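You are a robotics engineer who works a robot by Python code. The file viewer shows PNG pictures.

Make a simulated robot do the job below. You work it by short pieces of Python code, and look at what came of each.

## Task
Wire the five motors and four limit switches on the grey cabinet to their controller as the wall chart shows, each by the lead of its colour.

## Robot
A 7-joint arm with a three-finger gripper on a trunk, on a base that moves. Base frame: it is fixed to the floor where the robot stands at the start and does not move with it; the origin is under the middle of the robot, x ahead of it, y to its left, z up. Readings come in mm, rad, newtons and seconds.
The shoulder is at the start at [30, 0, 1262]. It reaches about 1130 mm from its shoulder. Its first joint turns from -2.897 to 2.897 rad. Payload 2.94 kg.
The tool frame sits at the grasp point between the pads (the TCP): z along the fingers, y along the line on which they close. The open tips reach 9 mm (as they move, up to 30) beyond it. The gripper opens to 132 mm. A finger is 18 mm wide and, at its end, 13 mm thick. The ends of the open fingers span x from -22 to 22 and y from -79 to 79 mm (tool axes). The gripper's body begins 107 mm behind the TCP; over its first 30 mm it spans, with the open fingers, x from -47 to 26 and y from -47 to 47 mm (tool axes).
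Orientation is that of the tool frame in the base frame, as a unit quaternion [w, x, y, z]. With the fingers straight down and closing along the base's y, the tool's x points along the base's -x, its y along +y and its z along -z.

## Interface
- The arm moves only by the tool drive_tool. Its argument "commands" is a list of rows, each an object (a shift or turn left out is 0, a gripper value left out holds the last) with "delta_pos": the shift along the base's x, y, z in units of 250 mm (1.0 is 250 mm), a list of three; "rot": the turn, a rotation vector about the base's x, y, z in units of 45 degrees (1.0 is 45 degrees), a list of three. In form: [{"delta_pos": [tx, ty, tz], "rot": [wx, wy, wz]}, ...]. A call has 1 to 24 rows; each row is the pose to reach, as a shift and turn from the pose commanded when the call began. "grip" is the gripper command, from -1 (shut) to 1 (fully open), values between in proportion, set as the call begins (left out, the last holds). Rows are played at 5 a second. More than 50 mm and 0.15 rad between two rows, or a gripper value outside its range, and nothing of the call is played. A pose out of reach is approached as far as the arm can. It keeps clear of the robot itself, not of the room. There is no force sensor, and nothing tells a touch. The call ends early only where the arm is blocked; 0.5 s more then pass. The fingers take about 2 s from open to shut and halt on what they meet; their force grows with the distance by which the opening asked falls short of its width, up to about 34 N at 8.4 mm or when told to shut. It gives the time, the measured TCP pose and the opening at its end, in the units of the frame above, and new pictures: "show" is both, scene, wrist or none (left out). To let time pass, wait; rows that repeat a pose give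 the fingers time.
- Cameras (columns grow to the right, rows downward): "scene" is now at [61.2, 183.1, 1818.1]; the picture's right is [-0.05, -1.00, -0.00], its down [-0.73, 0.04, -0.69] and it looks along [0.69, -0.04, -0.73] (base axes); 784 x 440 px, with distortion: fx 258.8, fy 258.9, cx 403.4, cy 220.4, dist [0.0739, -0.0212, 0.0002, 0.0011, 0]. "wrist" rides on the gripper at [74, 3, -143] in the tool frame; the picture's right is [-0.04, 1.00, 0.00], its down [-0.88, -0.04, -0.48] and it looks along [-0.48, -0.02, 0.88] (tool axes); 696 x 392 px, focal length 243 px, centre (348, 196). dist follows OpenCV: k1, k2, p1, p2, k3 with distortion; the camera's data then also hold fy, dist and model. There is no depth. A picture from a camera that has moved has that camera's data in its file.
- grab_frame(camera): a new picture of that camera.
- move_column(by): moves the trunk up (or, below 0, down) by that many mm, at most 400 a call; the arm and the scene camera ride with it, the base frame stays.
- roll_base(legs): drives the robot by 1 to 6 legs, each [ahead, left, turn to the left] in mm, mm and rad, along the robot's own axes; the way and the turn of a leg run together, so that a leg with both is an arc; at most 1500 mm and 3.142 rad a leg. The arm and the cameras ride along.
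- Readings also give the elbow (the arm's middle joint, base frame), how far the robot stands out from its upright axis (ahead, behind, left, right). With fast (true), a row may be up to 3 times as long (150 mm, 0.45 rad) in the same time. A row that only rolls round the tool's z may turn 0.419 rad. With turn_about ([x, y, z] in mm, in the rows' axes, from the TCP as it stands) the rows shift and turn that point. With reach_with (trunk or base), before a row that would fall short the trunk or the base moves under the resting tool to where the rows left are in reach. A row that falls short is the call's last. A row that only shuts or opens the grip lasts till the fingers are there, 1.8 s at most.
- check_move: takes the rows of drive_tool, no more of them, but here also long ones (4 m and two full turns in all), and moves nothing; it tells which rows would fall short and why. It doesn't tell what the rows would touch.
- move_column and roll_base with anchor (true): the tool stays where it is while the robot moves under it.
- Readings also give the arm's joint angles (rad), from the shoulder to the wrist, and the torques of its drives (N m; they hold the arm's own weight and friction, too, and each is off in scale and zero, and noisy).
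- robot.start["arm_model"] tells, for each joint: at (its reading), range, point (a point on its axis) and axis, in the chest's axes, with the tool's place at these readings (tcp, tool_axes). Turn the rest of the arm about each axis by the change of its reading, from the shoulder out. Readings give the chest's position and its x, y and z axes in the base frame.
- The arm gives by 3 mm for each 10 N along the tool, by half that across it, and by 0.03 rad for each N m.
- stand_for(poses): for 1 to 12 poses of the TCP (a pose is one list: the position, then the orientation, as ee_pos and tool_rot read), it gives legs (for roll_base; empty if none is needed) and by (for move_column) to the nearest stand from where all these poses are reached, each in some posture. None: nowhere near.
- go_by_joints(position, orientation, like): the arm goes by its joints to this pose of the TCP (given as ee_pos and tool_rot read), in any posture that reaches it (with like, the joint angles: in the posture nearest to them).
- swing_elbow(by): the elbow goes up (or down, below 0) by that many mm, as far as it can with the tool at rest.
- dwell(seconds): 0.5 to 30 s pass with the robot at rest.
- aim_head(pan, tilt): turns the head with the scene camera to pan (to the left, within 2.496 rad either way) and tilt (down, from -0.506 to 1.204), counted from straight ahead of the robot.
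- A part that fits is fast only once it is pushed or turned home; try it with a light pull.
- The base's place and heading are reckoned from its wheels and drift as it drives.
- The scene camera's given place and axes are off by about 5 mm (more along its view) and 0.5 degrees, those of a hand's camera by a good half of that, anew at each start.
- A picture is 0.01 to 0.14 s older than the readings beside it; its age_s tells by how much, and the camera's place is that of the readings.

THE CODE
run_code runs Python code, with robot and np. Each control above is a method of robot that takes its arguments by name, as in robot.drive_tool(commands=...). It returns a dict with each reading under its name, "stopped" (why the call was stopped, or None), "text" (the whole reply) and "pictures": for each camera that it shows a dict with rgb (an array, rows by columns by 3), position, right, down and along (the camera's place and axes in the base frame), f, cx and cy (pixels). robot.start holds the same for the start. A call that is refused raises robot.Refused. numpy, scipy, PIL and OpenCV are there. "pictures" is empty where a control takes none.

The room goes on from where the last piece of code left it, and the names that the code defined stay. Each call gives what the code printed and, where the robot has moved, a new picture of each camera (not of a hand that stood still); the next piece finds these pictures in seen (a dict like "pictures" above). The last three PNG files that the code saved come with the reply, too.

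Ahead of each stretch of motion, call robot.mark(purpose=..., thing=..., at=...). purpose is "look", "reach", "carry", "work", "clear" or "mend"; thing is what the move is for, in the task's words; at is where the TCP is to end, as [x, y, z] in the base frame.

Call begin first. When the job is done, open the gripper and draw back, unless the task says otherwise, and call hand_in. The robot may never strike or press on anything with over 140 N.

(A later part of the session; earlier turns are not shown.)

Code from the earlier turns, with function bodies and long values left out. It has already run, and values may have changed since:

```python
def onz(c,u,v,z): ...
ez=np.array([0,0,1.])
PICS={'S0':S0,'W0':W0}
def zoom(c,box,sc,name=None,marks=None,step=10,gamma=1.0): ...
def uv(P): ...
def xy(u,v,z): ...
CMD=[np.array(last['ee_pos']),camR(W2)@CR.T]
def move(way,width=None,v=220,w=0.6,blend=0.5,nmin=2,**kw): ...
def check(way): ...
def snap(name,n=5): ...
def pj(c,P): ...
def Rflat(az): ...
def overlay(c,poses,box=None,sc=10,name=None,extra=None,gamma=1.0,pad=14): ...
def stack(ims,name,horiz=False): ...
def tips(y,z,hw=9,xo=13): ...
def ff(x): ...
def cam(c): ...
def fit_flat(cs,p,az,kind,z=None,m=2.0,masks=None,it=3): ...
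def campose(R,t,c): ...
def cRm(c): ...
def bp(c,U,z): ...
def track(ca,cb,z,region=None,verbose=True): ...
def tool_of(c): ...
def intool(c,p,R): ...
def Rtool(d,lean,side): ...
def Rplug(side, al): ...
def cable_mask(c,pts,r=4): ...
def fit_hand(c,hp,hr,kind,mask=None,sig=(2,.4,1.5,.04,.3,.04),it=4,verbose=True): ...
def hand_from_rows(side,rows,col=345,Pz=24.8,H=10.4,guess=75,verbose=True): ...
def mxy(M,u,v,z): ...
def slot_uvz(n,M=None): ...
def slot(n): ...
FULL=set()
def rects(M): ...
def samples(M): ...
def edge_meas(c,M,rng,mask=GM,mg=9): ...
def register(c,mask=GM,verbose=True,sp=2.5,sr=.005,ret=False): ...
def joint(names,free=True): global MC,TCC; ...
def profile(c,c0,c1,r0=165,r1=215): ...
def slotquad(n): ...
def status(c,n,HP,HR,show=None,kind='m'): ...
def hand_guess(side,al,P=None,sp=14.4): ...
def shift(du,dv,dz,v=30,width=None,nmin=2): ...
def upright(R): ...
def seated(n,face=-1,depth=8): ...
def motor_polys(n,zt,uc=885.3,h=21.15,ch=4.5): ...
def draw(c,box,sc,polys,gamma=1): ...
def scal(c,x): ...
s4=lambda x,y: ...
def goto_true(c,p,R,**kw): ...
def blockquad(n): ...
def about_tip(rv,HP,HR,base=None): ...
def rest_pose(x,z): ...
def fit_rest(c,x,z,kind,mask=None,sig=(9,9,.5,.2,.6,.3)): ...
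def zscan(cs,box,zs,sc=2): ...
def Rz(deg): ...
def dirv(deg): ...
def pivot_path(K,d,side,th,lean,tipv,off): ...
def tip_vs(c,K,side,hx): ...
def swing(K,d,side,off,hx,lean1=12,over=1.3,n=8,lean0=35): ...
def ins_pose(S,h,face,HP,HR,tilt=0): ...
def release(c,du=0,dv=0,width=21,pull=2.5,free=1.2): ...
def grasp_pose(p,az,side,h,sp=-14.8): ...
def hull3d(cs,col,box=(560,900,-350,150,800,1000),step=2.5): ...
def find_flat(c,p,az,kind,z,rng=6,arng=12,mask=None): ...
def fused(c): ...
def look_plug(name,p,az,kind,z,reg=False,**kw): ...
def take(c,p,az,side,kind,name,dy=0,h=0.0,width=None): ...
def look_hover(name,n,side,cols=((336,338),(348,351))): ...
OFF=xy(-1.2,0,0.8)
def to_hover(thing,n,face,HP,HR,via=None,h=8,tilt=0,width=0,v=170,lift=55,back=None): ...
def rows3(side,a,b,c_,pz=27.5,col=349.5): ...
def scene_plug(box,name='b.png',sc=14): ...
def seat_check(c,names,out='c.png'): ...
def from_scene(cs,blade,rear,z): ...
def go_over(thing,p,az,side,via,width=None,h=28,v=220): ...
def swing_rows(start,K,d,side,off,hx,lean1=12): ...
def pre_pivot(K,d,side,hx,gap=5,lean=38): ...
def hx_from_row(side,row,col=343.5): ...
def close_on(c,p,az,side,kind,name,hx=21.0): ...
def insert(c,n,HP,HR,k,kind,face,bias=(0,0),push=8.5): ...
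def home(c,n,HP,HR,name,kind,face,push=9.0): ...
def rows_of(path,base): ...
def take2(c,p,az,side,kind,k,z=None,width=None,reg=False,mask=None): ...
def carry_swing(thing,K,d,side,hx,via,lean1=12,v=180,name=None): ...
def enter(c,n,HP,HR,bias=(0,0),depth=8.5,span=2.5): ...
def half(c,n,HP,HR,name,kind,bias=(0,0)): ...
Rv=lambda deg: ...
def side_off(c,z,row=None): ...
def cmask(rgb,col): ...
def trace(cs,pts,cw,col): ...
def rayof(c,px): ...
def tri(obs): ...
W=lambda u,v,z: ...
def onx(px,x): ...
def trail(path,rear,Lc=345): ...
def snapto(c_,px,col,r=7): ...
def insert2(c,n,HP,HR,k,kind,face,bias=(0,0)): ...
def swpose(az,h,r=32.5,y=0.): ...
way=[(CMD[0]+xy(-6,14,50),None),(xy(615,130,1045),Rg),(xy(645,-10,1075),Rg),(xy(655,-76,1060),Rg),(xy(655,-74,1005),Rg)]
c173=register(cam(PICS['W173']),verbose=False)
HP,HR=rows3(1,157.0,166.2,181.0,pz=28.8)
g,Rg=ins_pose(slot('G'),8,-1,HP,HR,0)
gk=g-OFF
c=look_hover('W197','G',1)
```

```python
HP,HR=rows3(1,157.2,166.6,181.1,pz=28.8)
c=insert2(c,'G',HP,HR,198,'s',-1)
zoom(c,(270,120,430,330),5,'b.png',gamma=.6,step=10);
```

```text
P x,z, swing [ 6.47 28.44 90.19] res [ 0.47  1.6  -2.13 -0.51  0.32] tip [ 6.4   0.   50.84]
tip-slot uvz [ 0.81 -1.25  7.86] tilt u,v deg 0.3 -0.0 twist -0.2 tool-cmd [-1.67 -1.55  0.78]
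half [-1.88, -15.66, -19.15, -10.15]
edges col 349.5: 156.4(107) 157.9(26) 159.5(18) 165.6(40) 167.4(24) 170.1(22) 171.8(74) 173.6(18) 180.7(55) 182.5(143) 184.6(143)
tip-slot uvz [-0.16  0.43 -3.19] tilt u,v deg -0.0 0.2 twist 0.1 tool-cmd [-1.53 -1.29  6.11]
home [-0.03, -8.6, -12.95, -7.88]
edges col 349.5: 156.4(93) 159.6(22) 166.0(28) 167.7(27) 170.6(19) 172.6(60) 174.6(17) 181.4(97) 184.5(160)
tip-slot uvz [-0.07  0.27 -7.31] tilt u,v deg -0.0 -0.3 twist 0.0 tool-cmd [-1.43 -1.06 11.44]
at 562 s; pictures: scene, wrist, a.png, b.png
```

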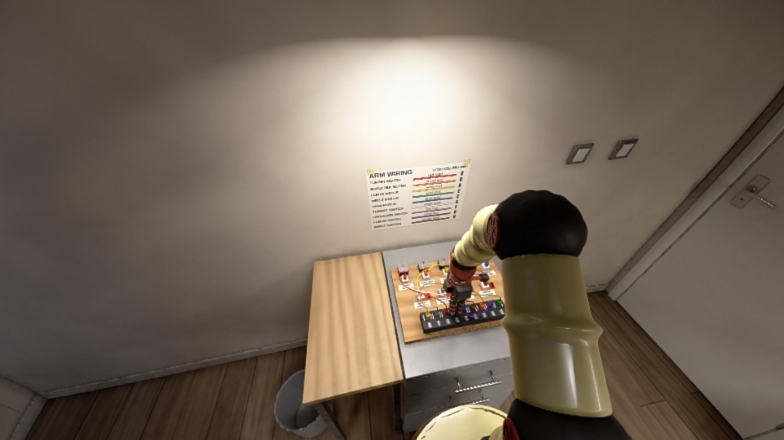

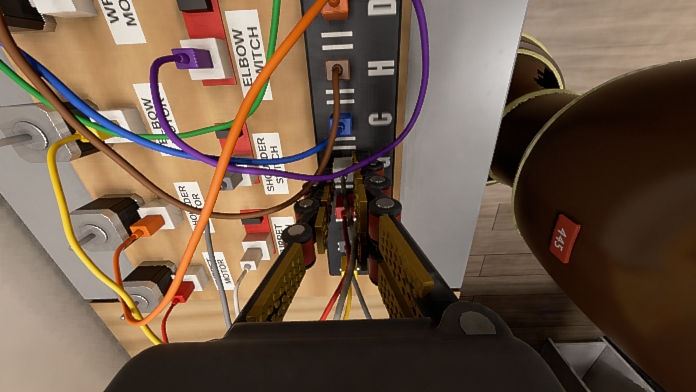

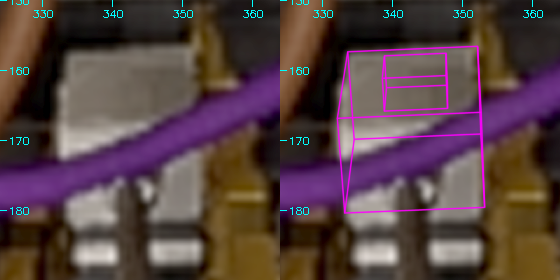

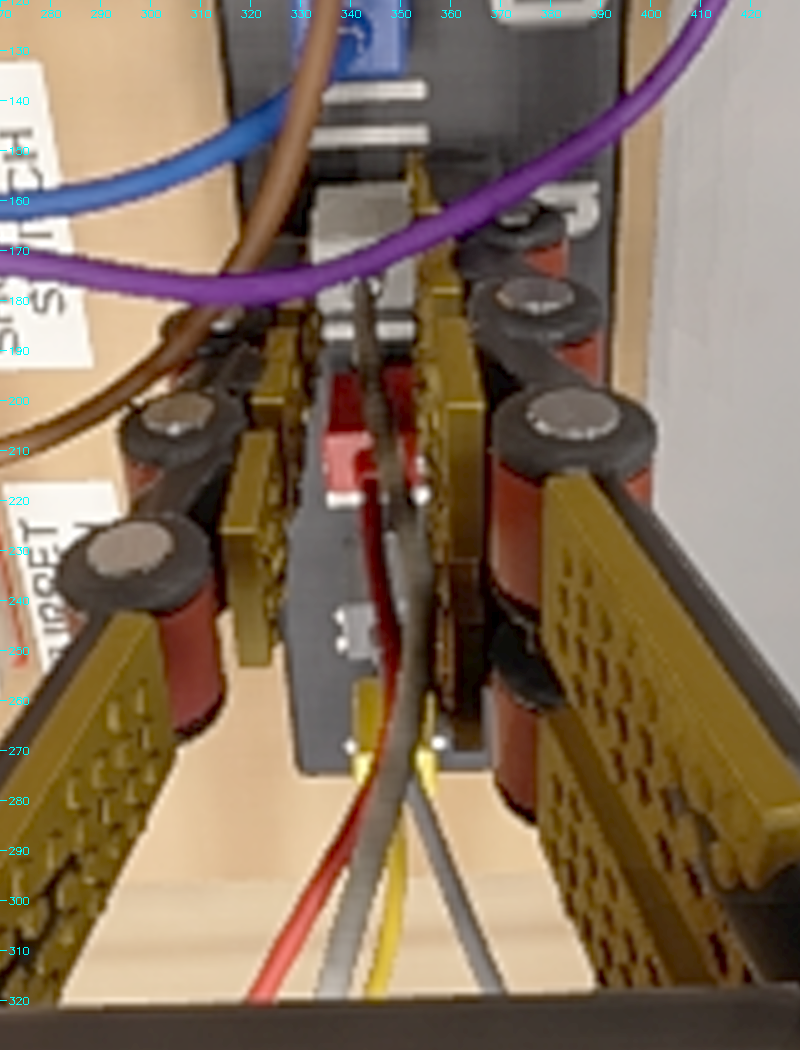

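```python
release(c,width=24,free=0.9)
FULL.add('G')
p0=CMD[0].copy()
move([(p0+xy(0,9,14),None),(p0+xy(0,13,45),None)],v=70)
c=register(cam(snap('W200')),verbose=False)
zoom(c,(270,100,430,330),4,'b.png',gamma=.6,step=10)
seat_check(c,[('G',-1),('B',-1),('C',-1),('H',-1),('S1',-1),('S3',-1)])
```

```text
t 562.4 uvz [654.77 -83.79 875.7 ] err [-0.61  0.22 -3.06] [ 0.09 -0.02  0.11] grip 15.2 q [ 0.35  0.03  0.85  1.73 -0.01  0.52 -1.81]
light pull: hand rose -0.1 mm [-0.26, -20.29, -22.94, -11.1]
open 23.4 563.2
t 564.8 uvz [653.67 -72.85 924.9 ] err [-1.71 -1.84  1.14] [ 0.1  -0.18 -0.05] grip 23.4 q [ 0.33 -0.04  0.8   1.77 -0.01  0.61 -1.78]
at 565 s; pictures: scene, wrist, b.png, c.png
```

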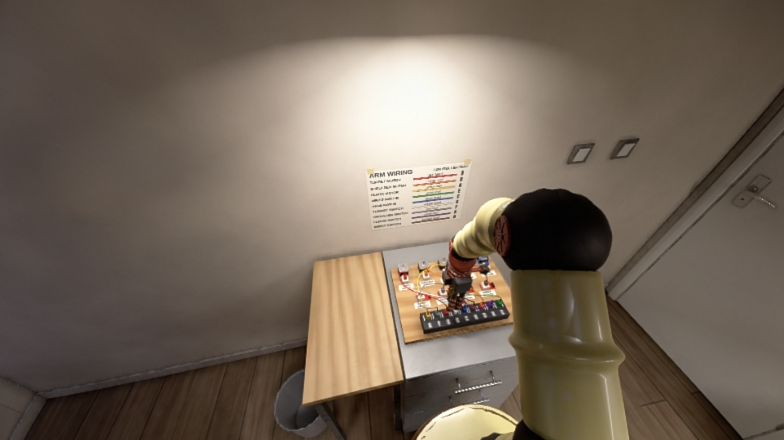

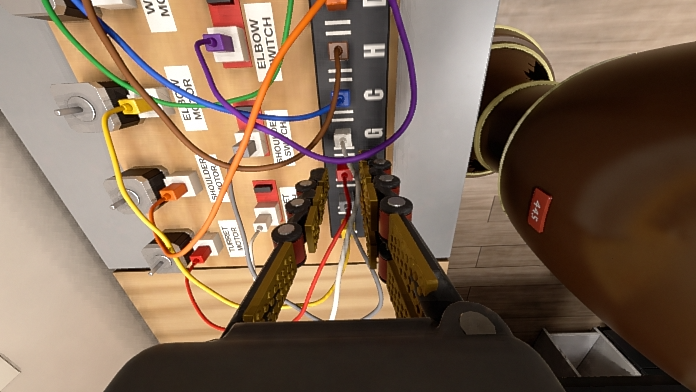

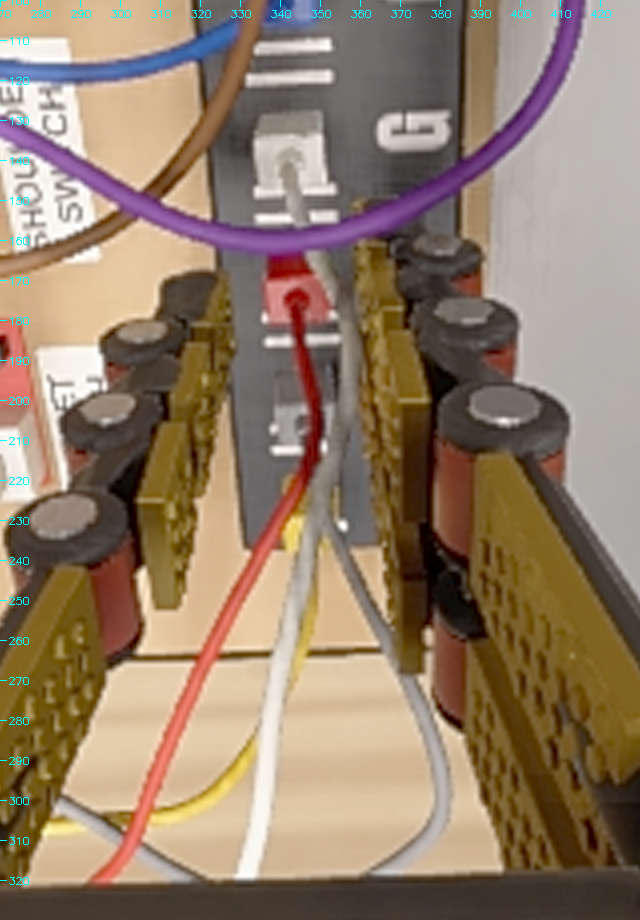

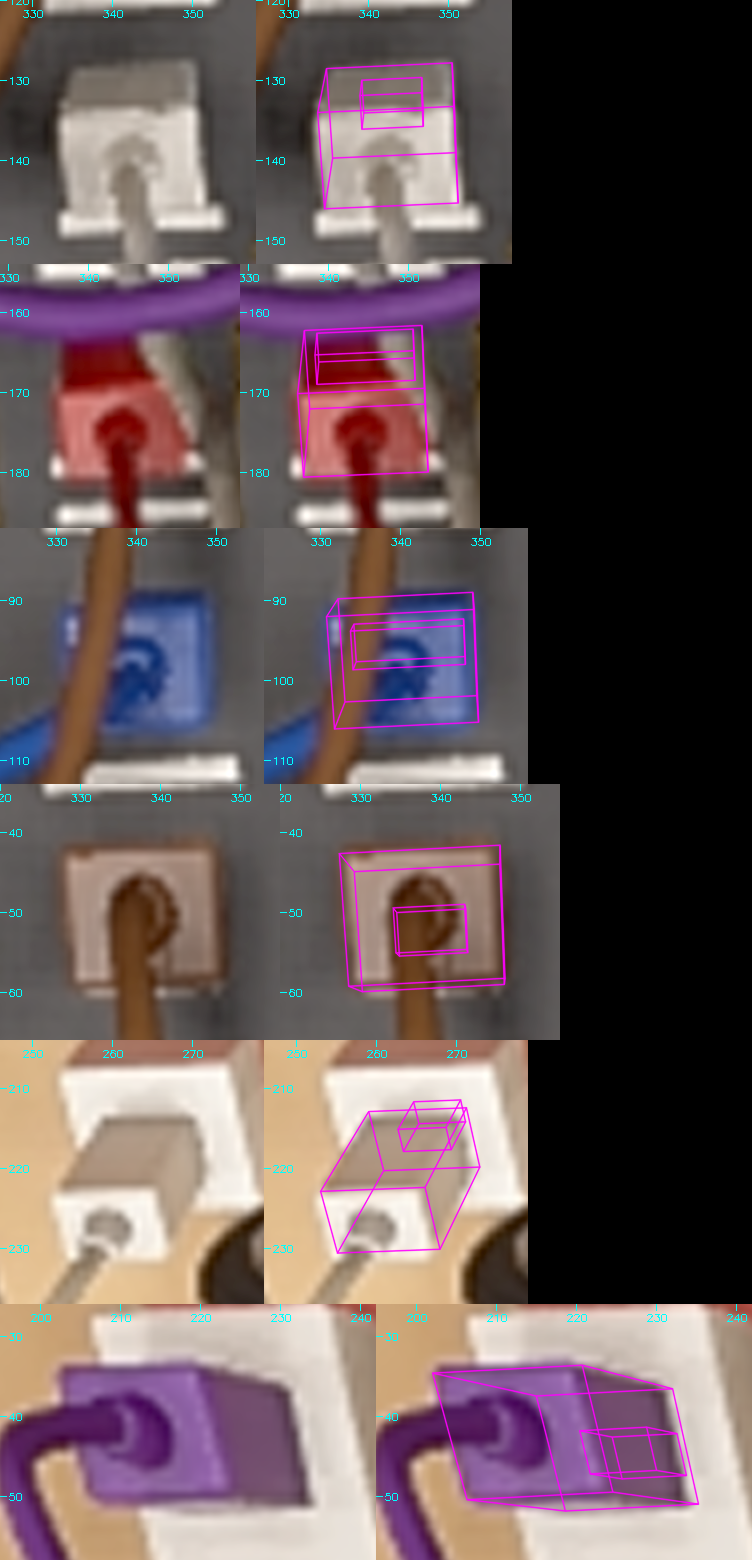

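```python
robot.mark(purpose='clear',thing='the wired board',at=xy(520,-170,1000).tolist())
move([(CMD[0]+xy(0,-1,120),None)],v=150,quiet=True)
c201=register(cam(snap('W201')),verbose=False)
way=[(xy(590,-110,1045),None),(xy(520,-170,1000),None)]; check(way); move(way,v=170,width=132)
c=register(cam(snap('W202',6)))
ims=[]
for n in['A','F','B','G','C','H','D','K','E']:
    ims.append(overlay(c,[(*seated(n,-1),'m' if n in 'ABCDE' else 's')],sc=7,gamma=.7,pad=6))
stack([stack(ims[:5],'a.png'),stack(ims[5:],'a.png')],'a.png',True) if stack(ims[:1],'a.png') is not None else stack(ims,'a.png')
```

```text
every row is in reach
t 568.5 uvz [ 517.99 -170.25 1003.6 ] err [-2.01 -0.25  3.6 ] [ 0.28 -0.49  0.11] grip 131.8 q [ 0.68 -0.33  0.73  2.02  0.01  0.72 -2.15]
reg n 306 med px 0.13 corr [-0.98 -1.75 -0.31] [ 0.24 -0.08 -0.07]
at 568 s; pictures: scene, wrist, a.png
```

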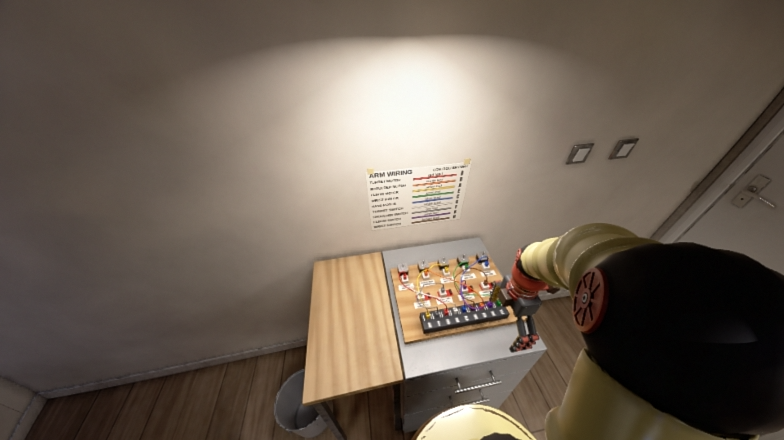

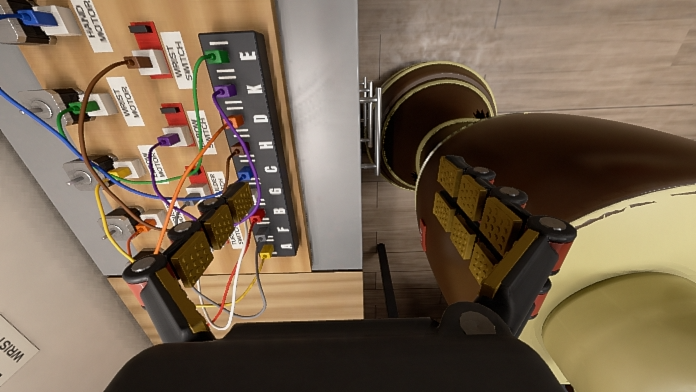

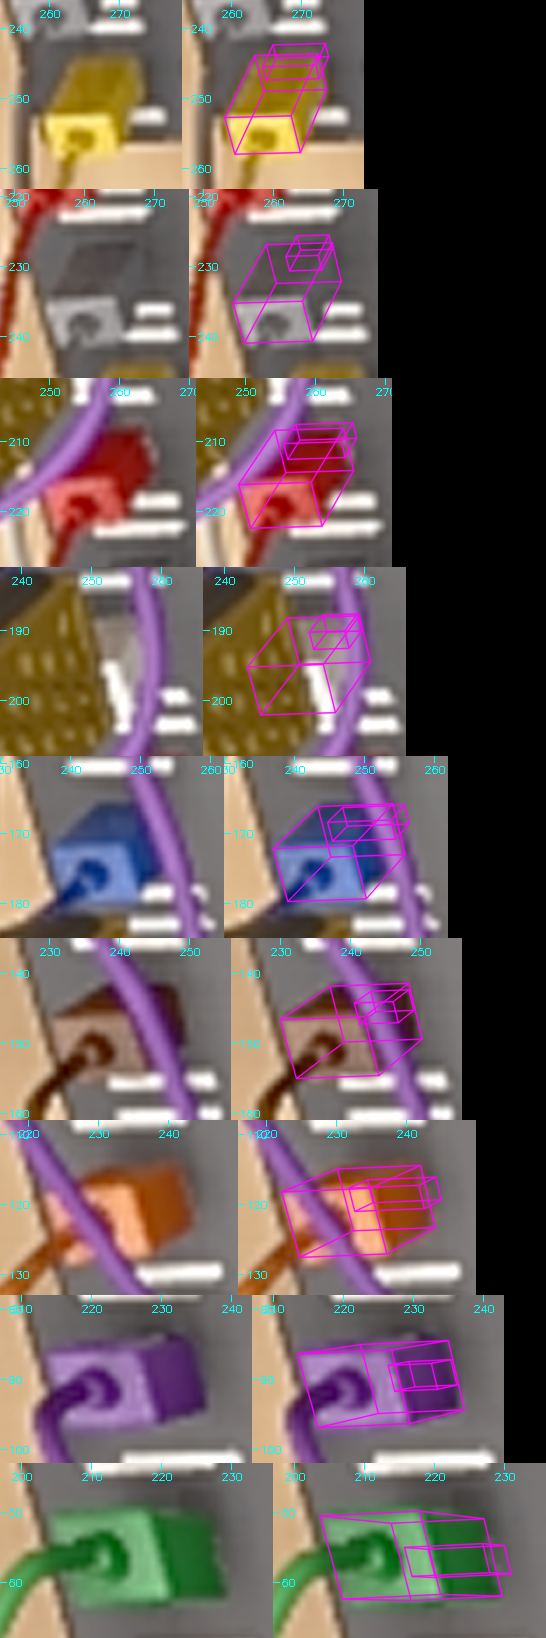

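```python
from PIL import Image
a=robot.grab_frame(camera="scene"); b=robot.grab_frame(camera="wrist")
ps=a["pictures"]["scene"]; pw=b["pictures"]["wrist"]
Image.fromarray(ps["rgb"]).resize((1568,880),Image.LANCZOS).save("final_scene.png")
Image.fromarray(pw["rgb"]).resize((1392,784),Image.LANCZOS).save("final_wrist.png")
print(a["text"][:900])
```

```text
taken
at 568 s; pictures: final_scene.png, final_wrist.png
```

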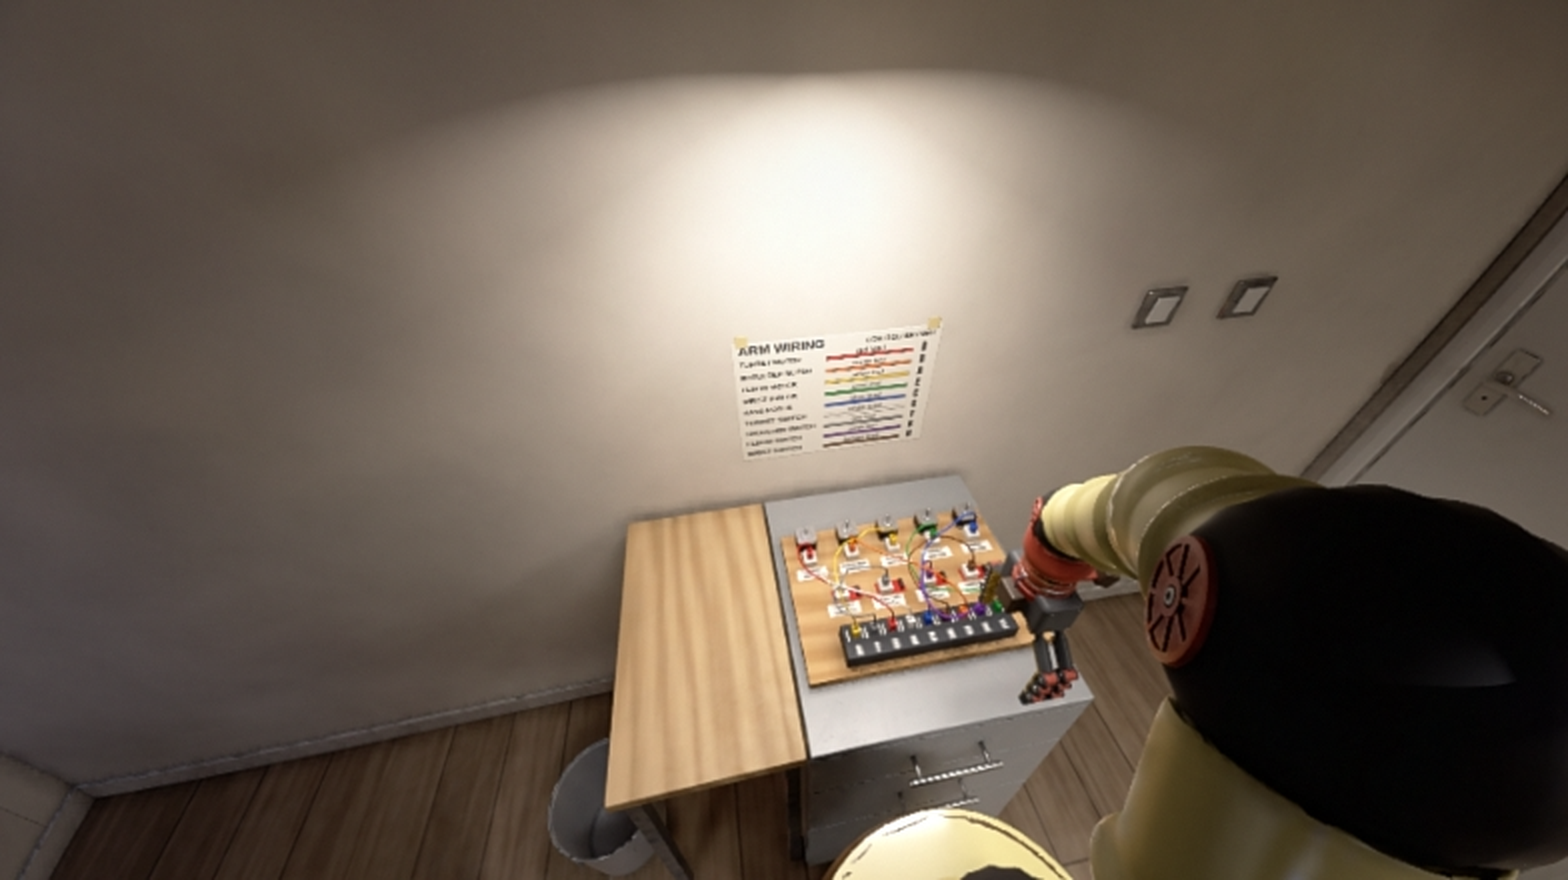

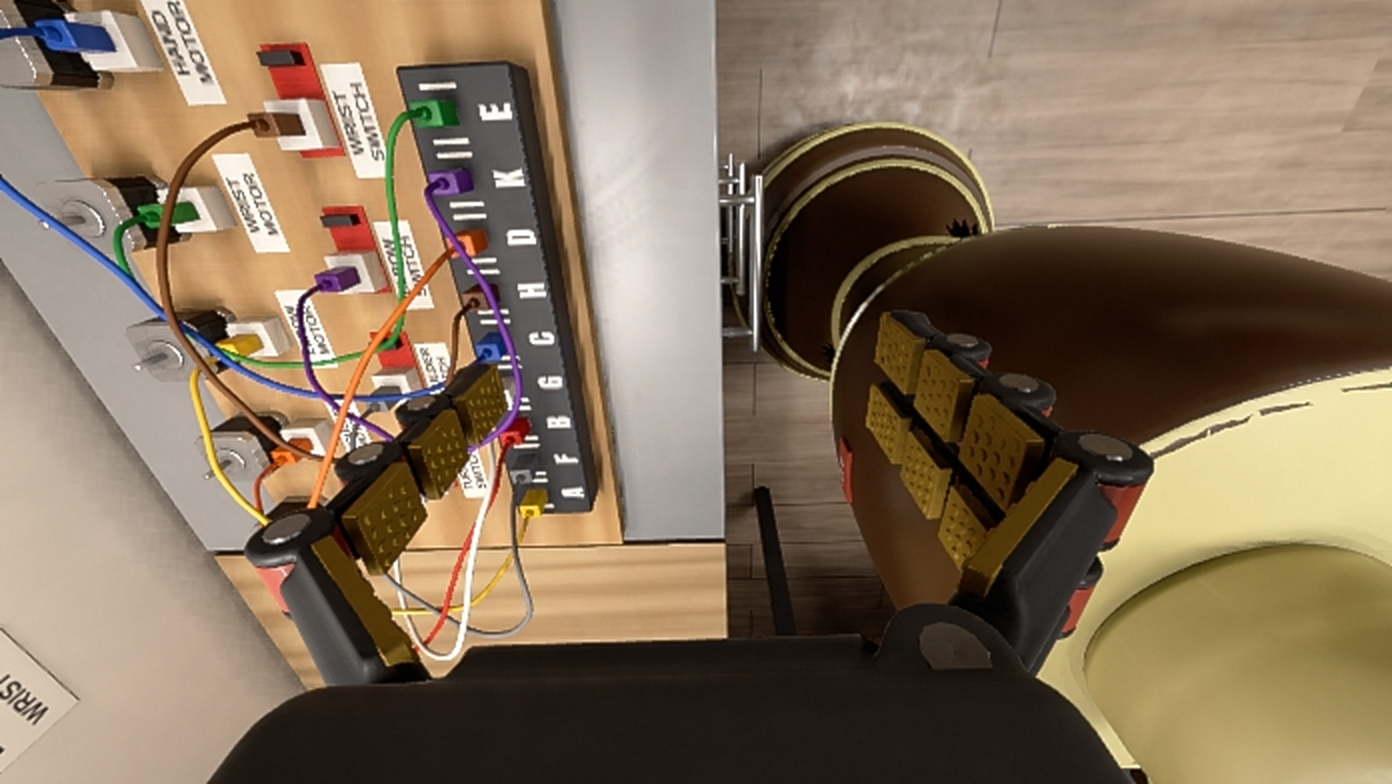

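```python
names=[(n,-1) for n in ['M1','M2','M3','M4','M5','S1','S2','S3','S4']]
seat_check(c,names,out='dev_a.png')
seat_check(c201,names,out='dev_b.png')
Image.fromarray(ps["rgb"][240:350,380:550]).resize((1530,990),Image.LANCZOS).save("scene_zoom.png")
for n,_ in names: print(n, np.round(pj(c,slot(n))), np.round(pj(c201,slot(n))))
```

```text
M1 [172. 262.] [241. 203.]
M2 [152. 221.] [227. 154.]
M3 [126. 170.] [209.  92.]
M4 [ 93. 105.] [187.  14.]
M5 [51. 20.] [157. -90.]
S1 [214. 241.] [287. 177.]
S2 [196. 195.] [278. 122.]
S3 [174. 137.] [266.  52.]
S4 [146.  62.] [250. -39.]
at 568 s; pictures: dev_a.png, dev_b.png, scene_zoom.png
```

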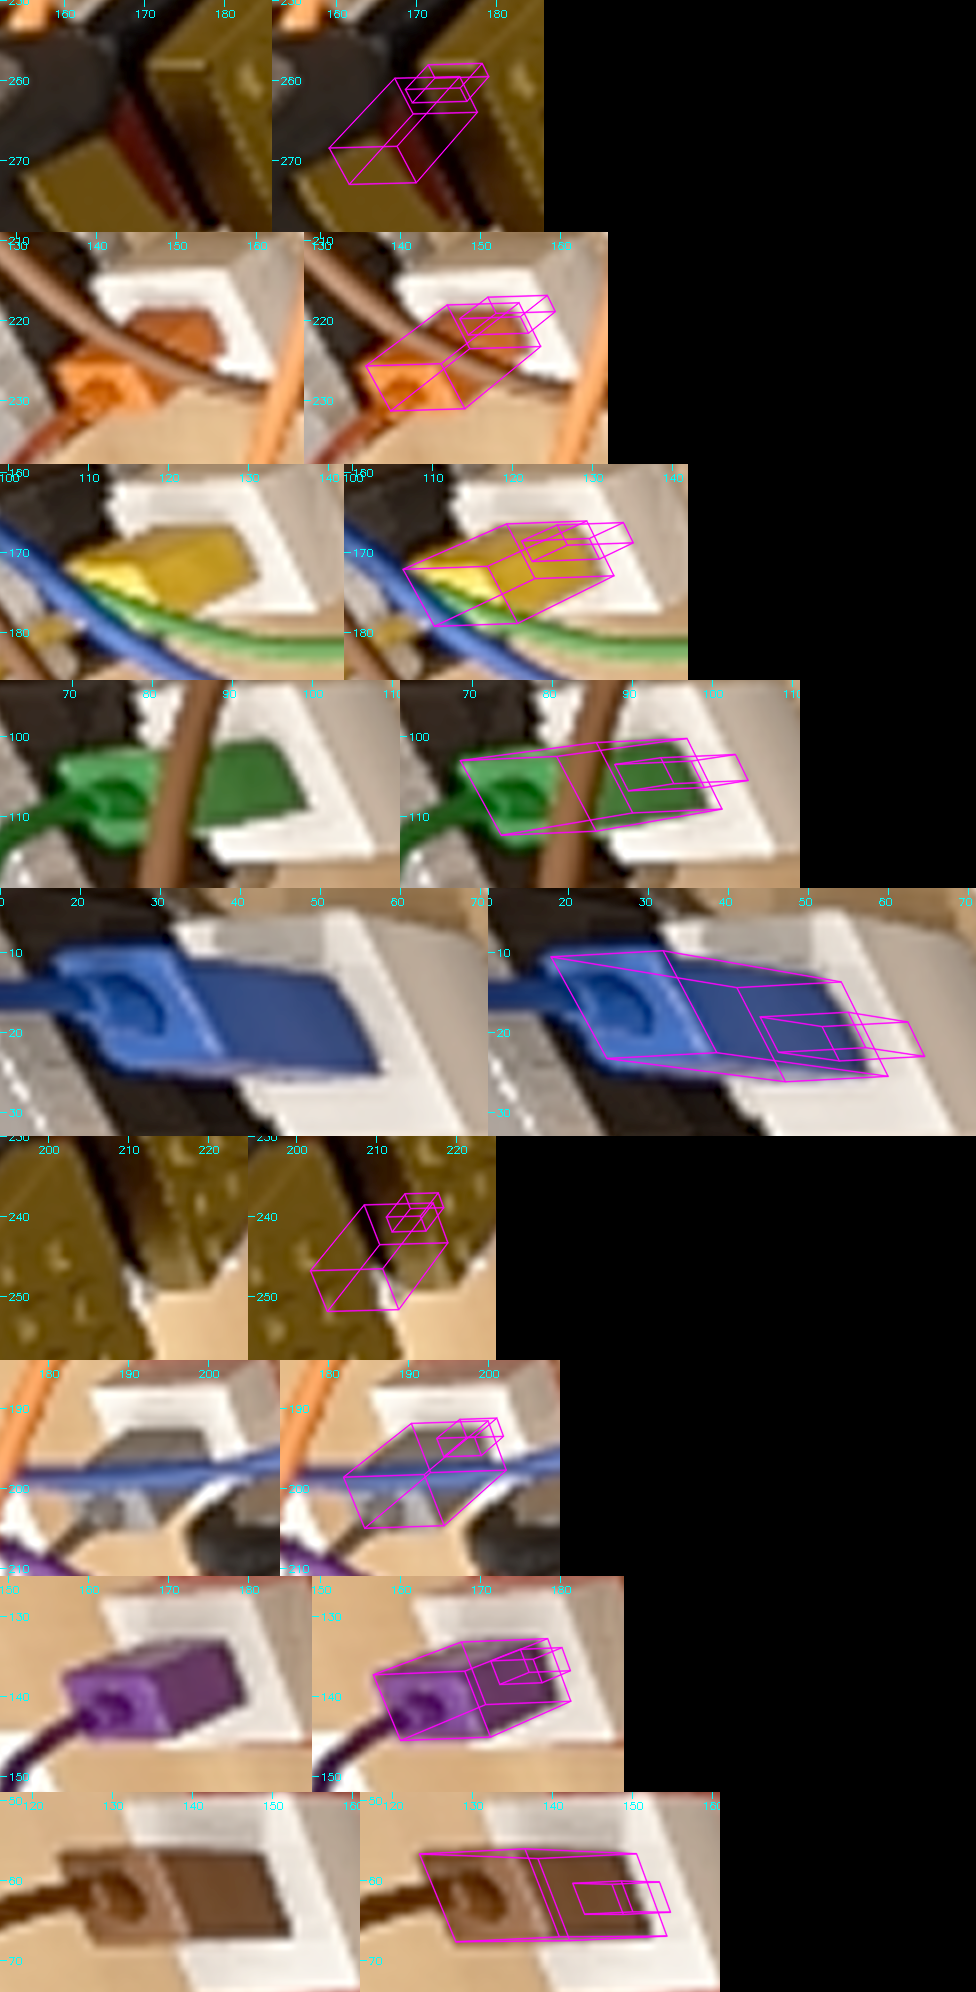

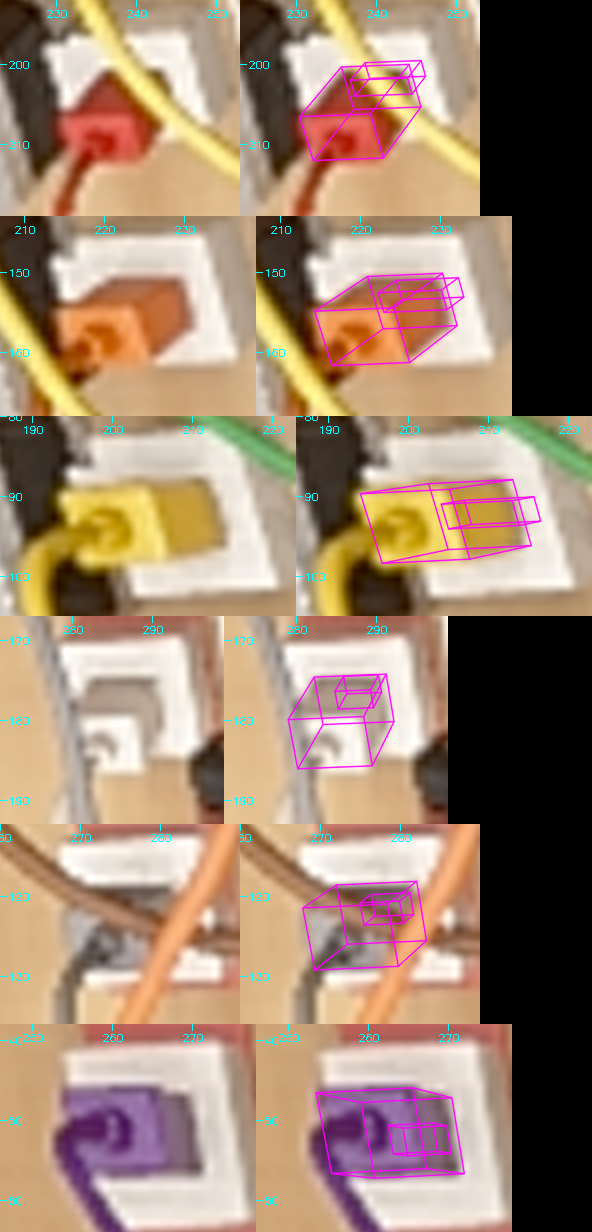

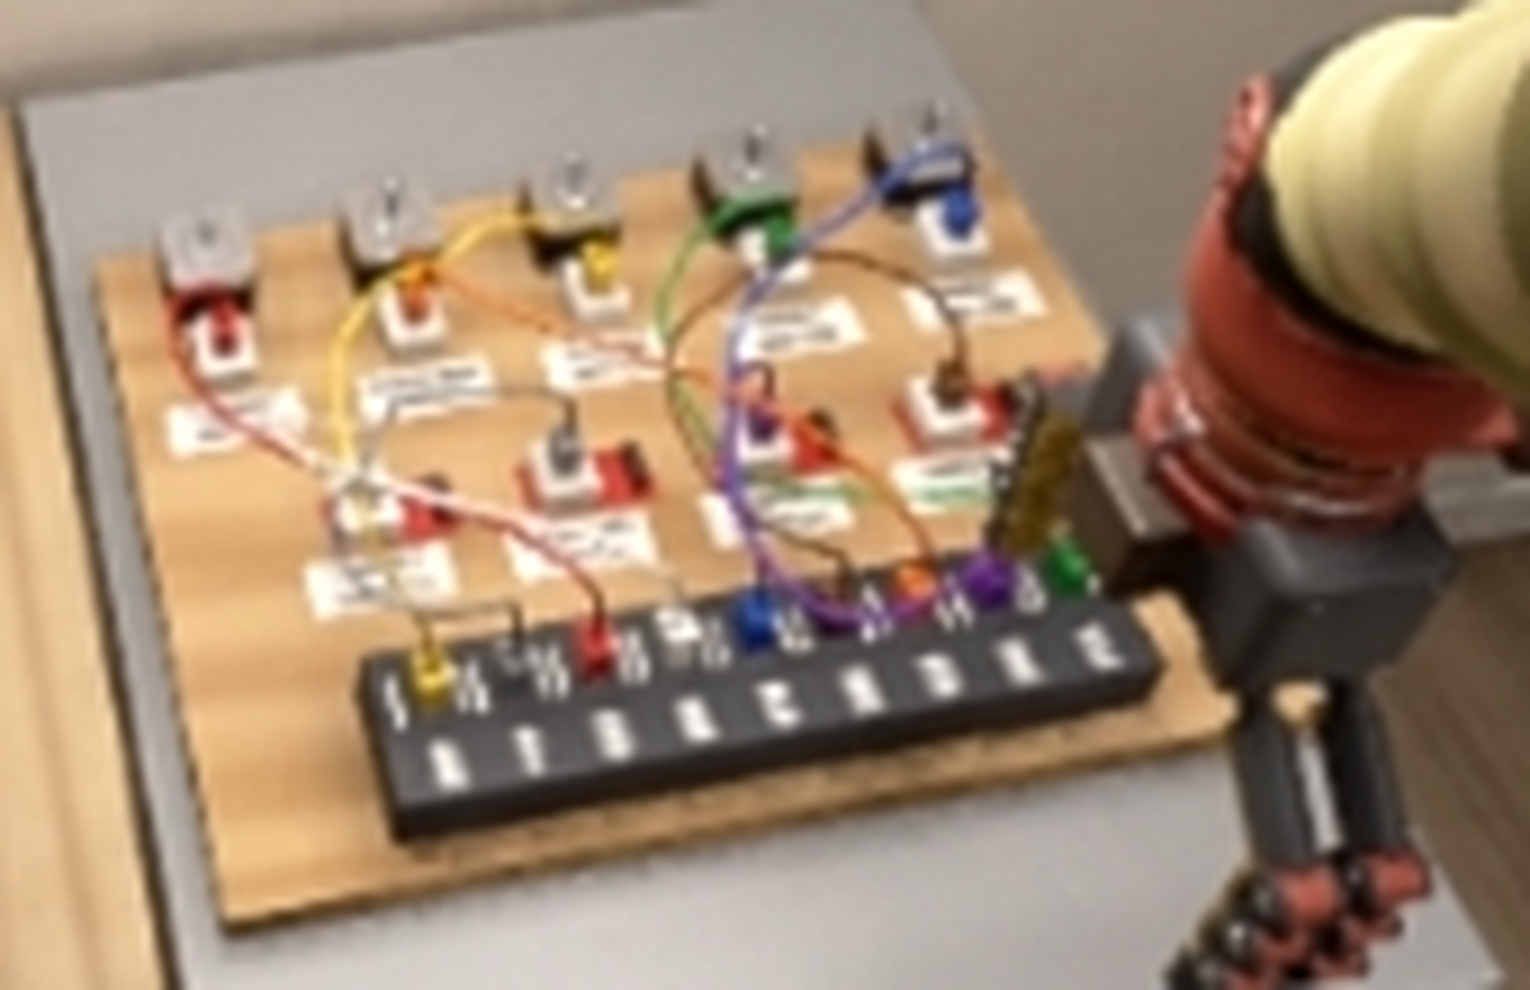

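Request:
hand_in()

```text
Handed in.
```

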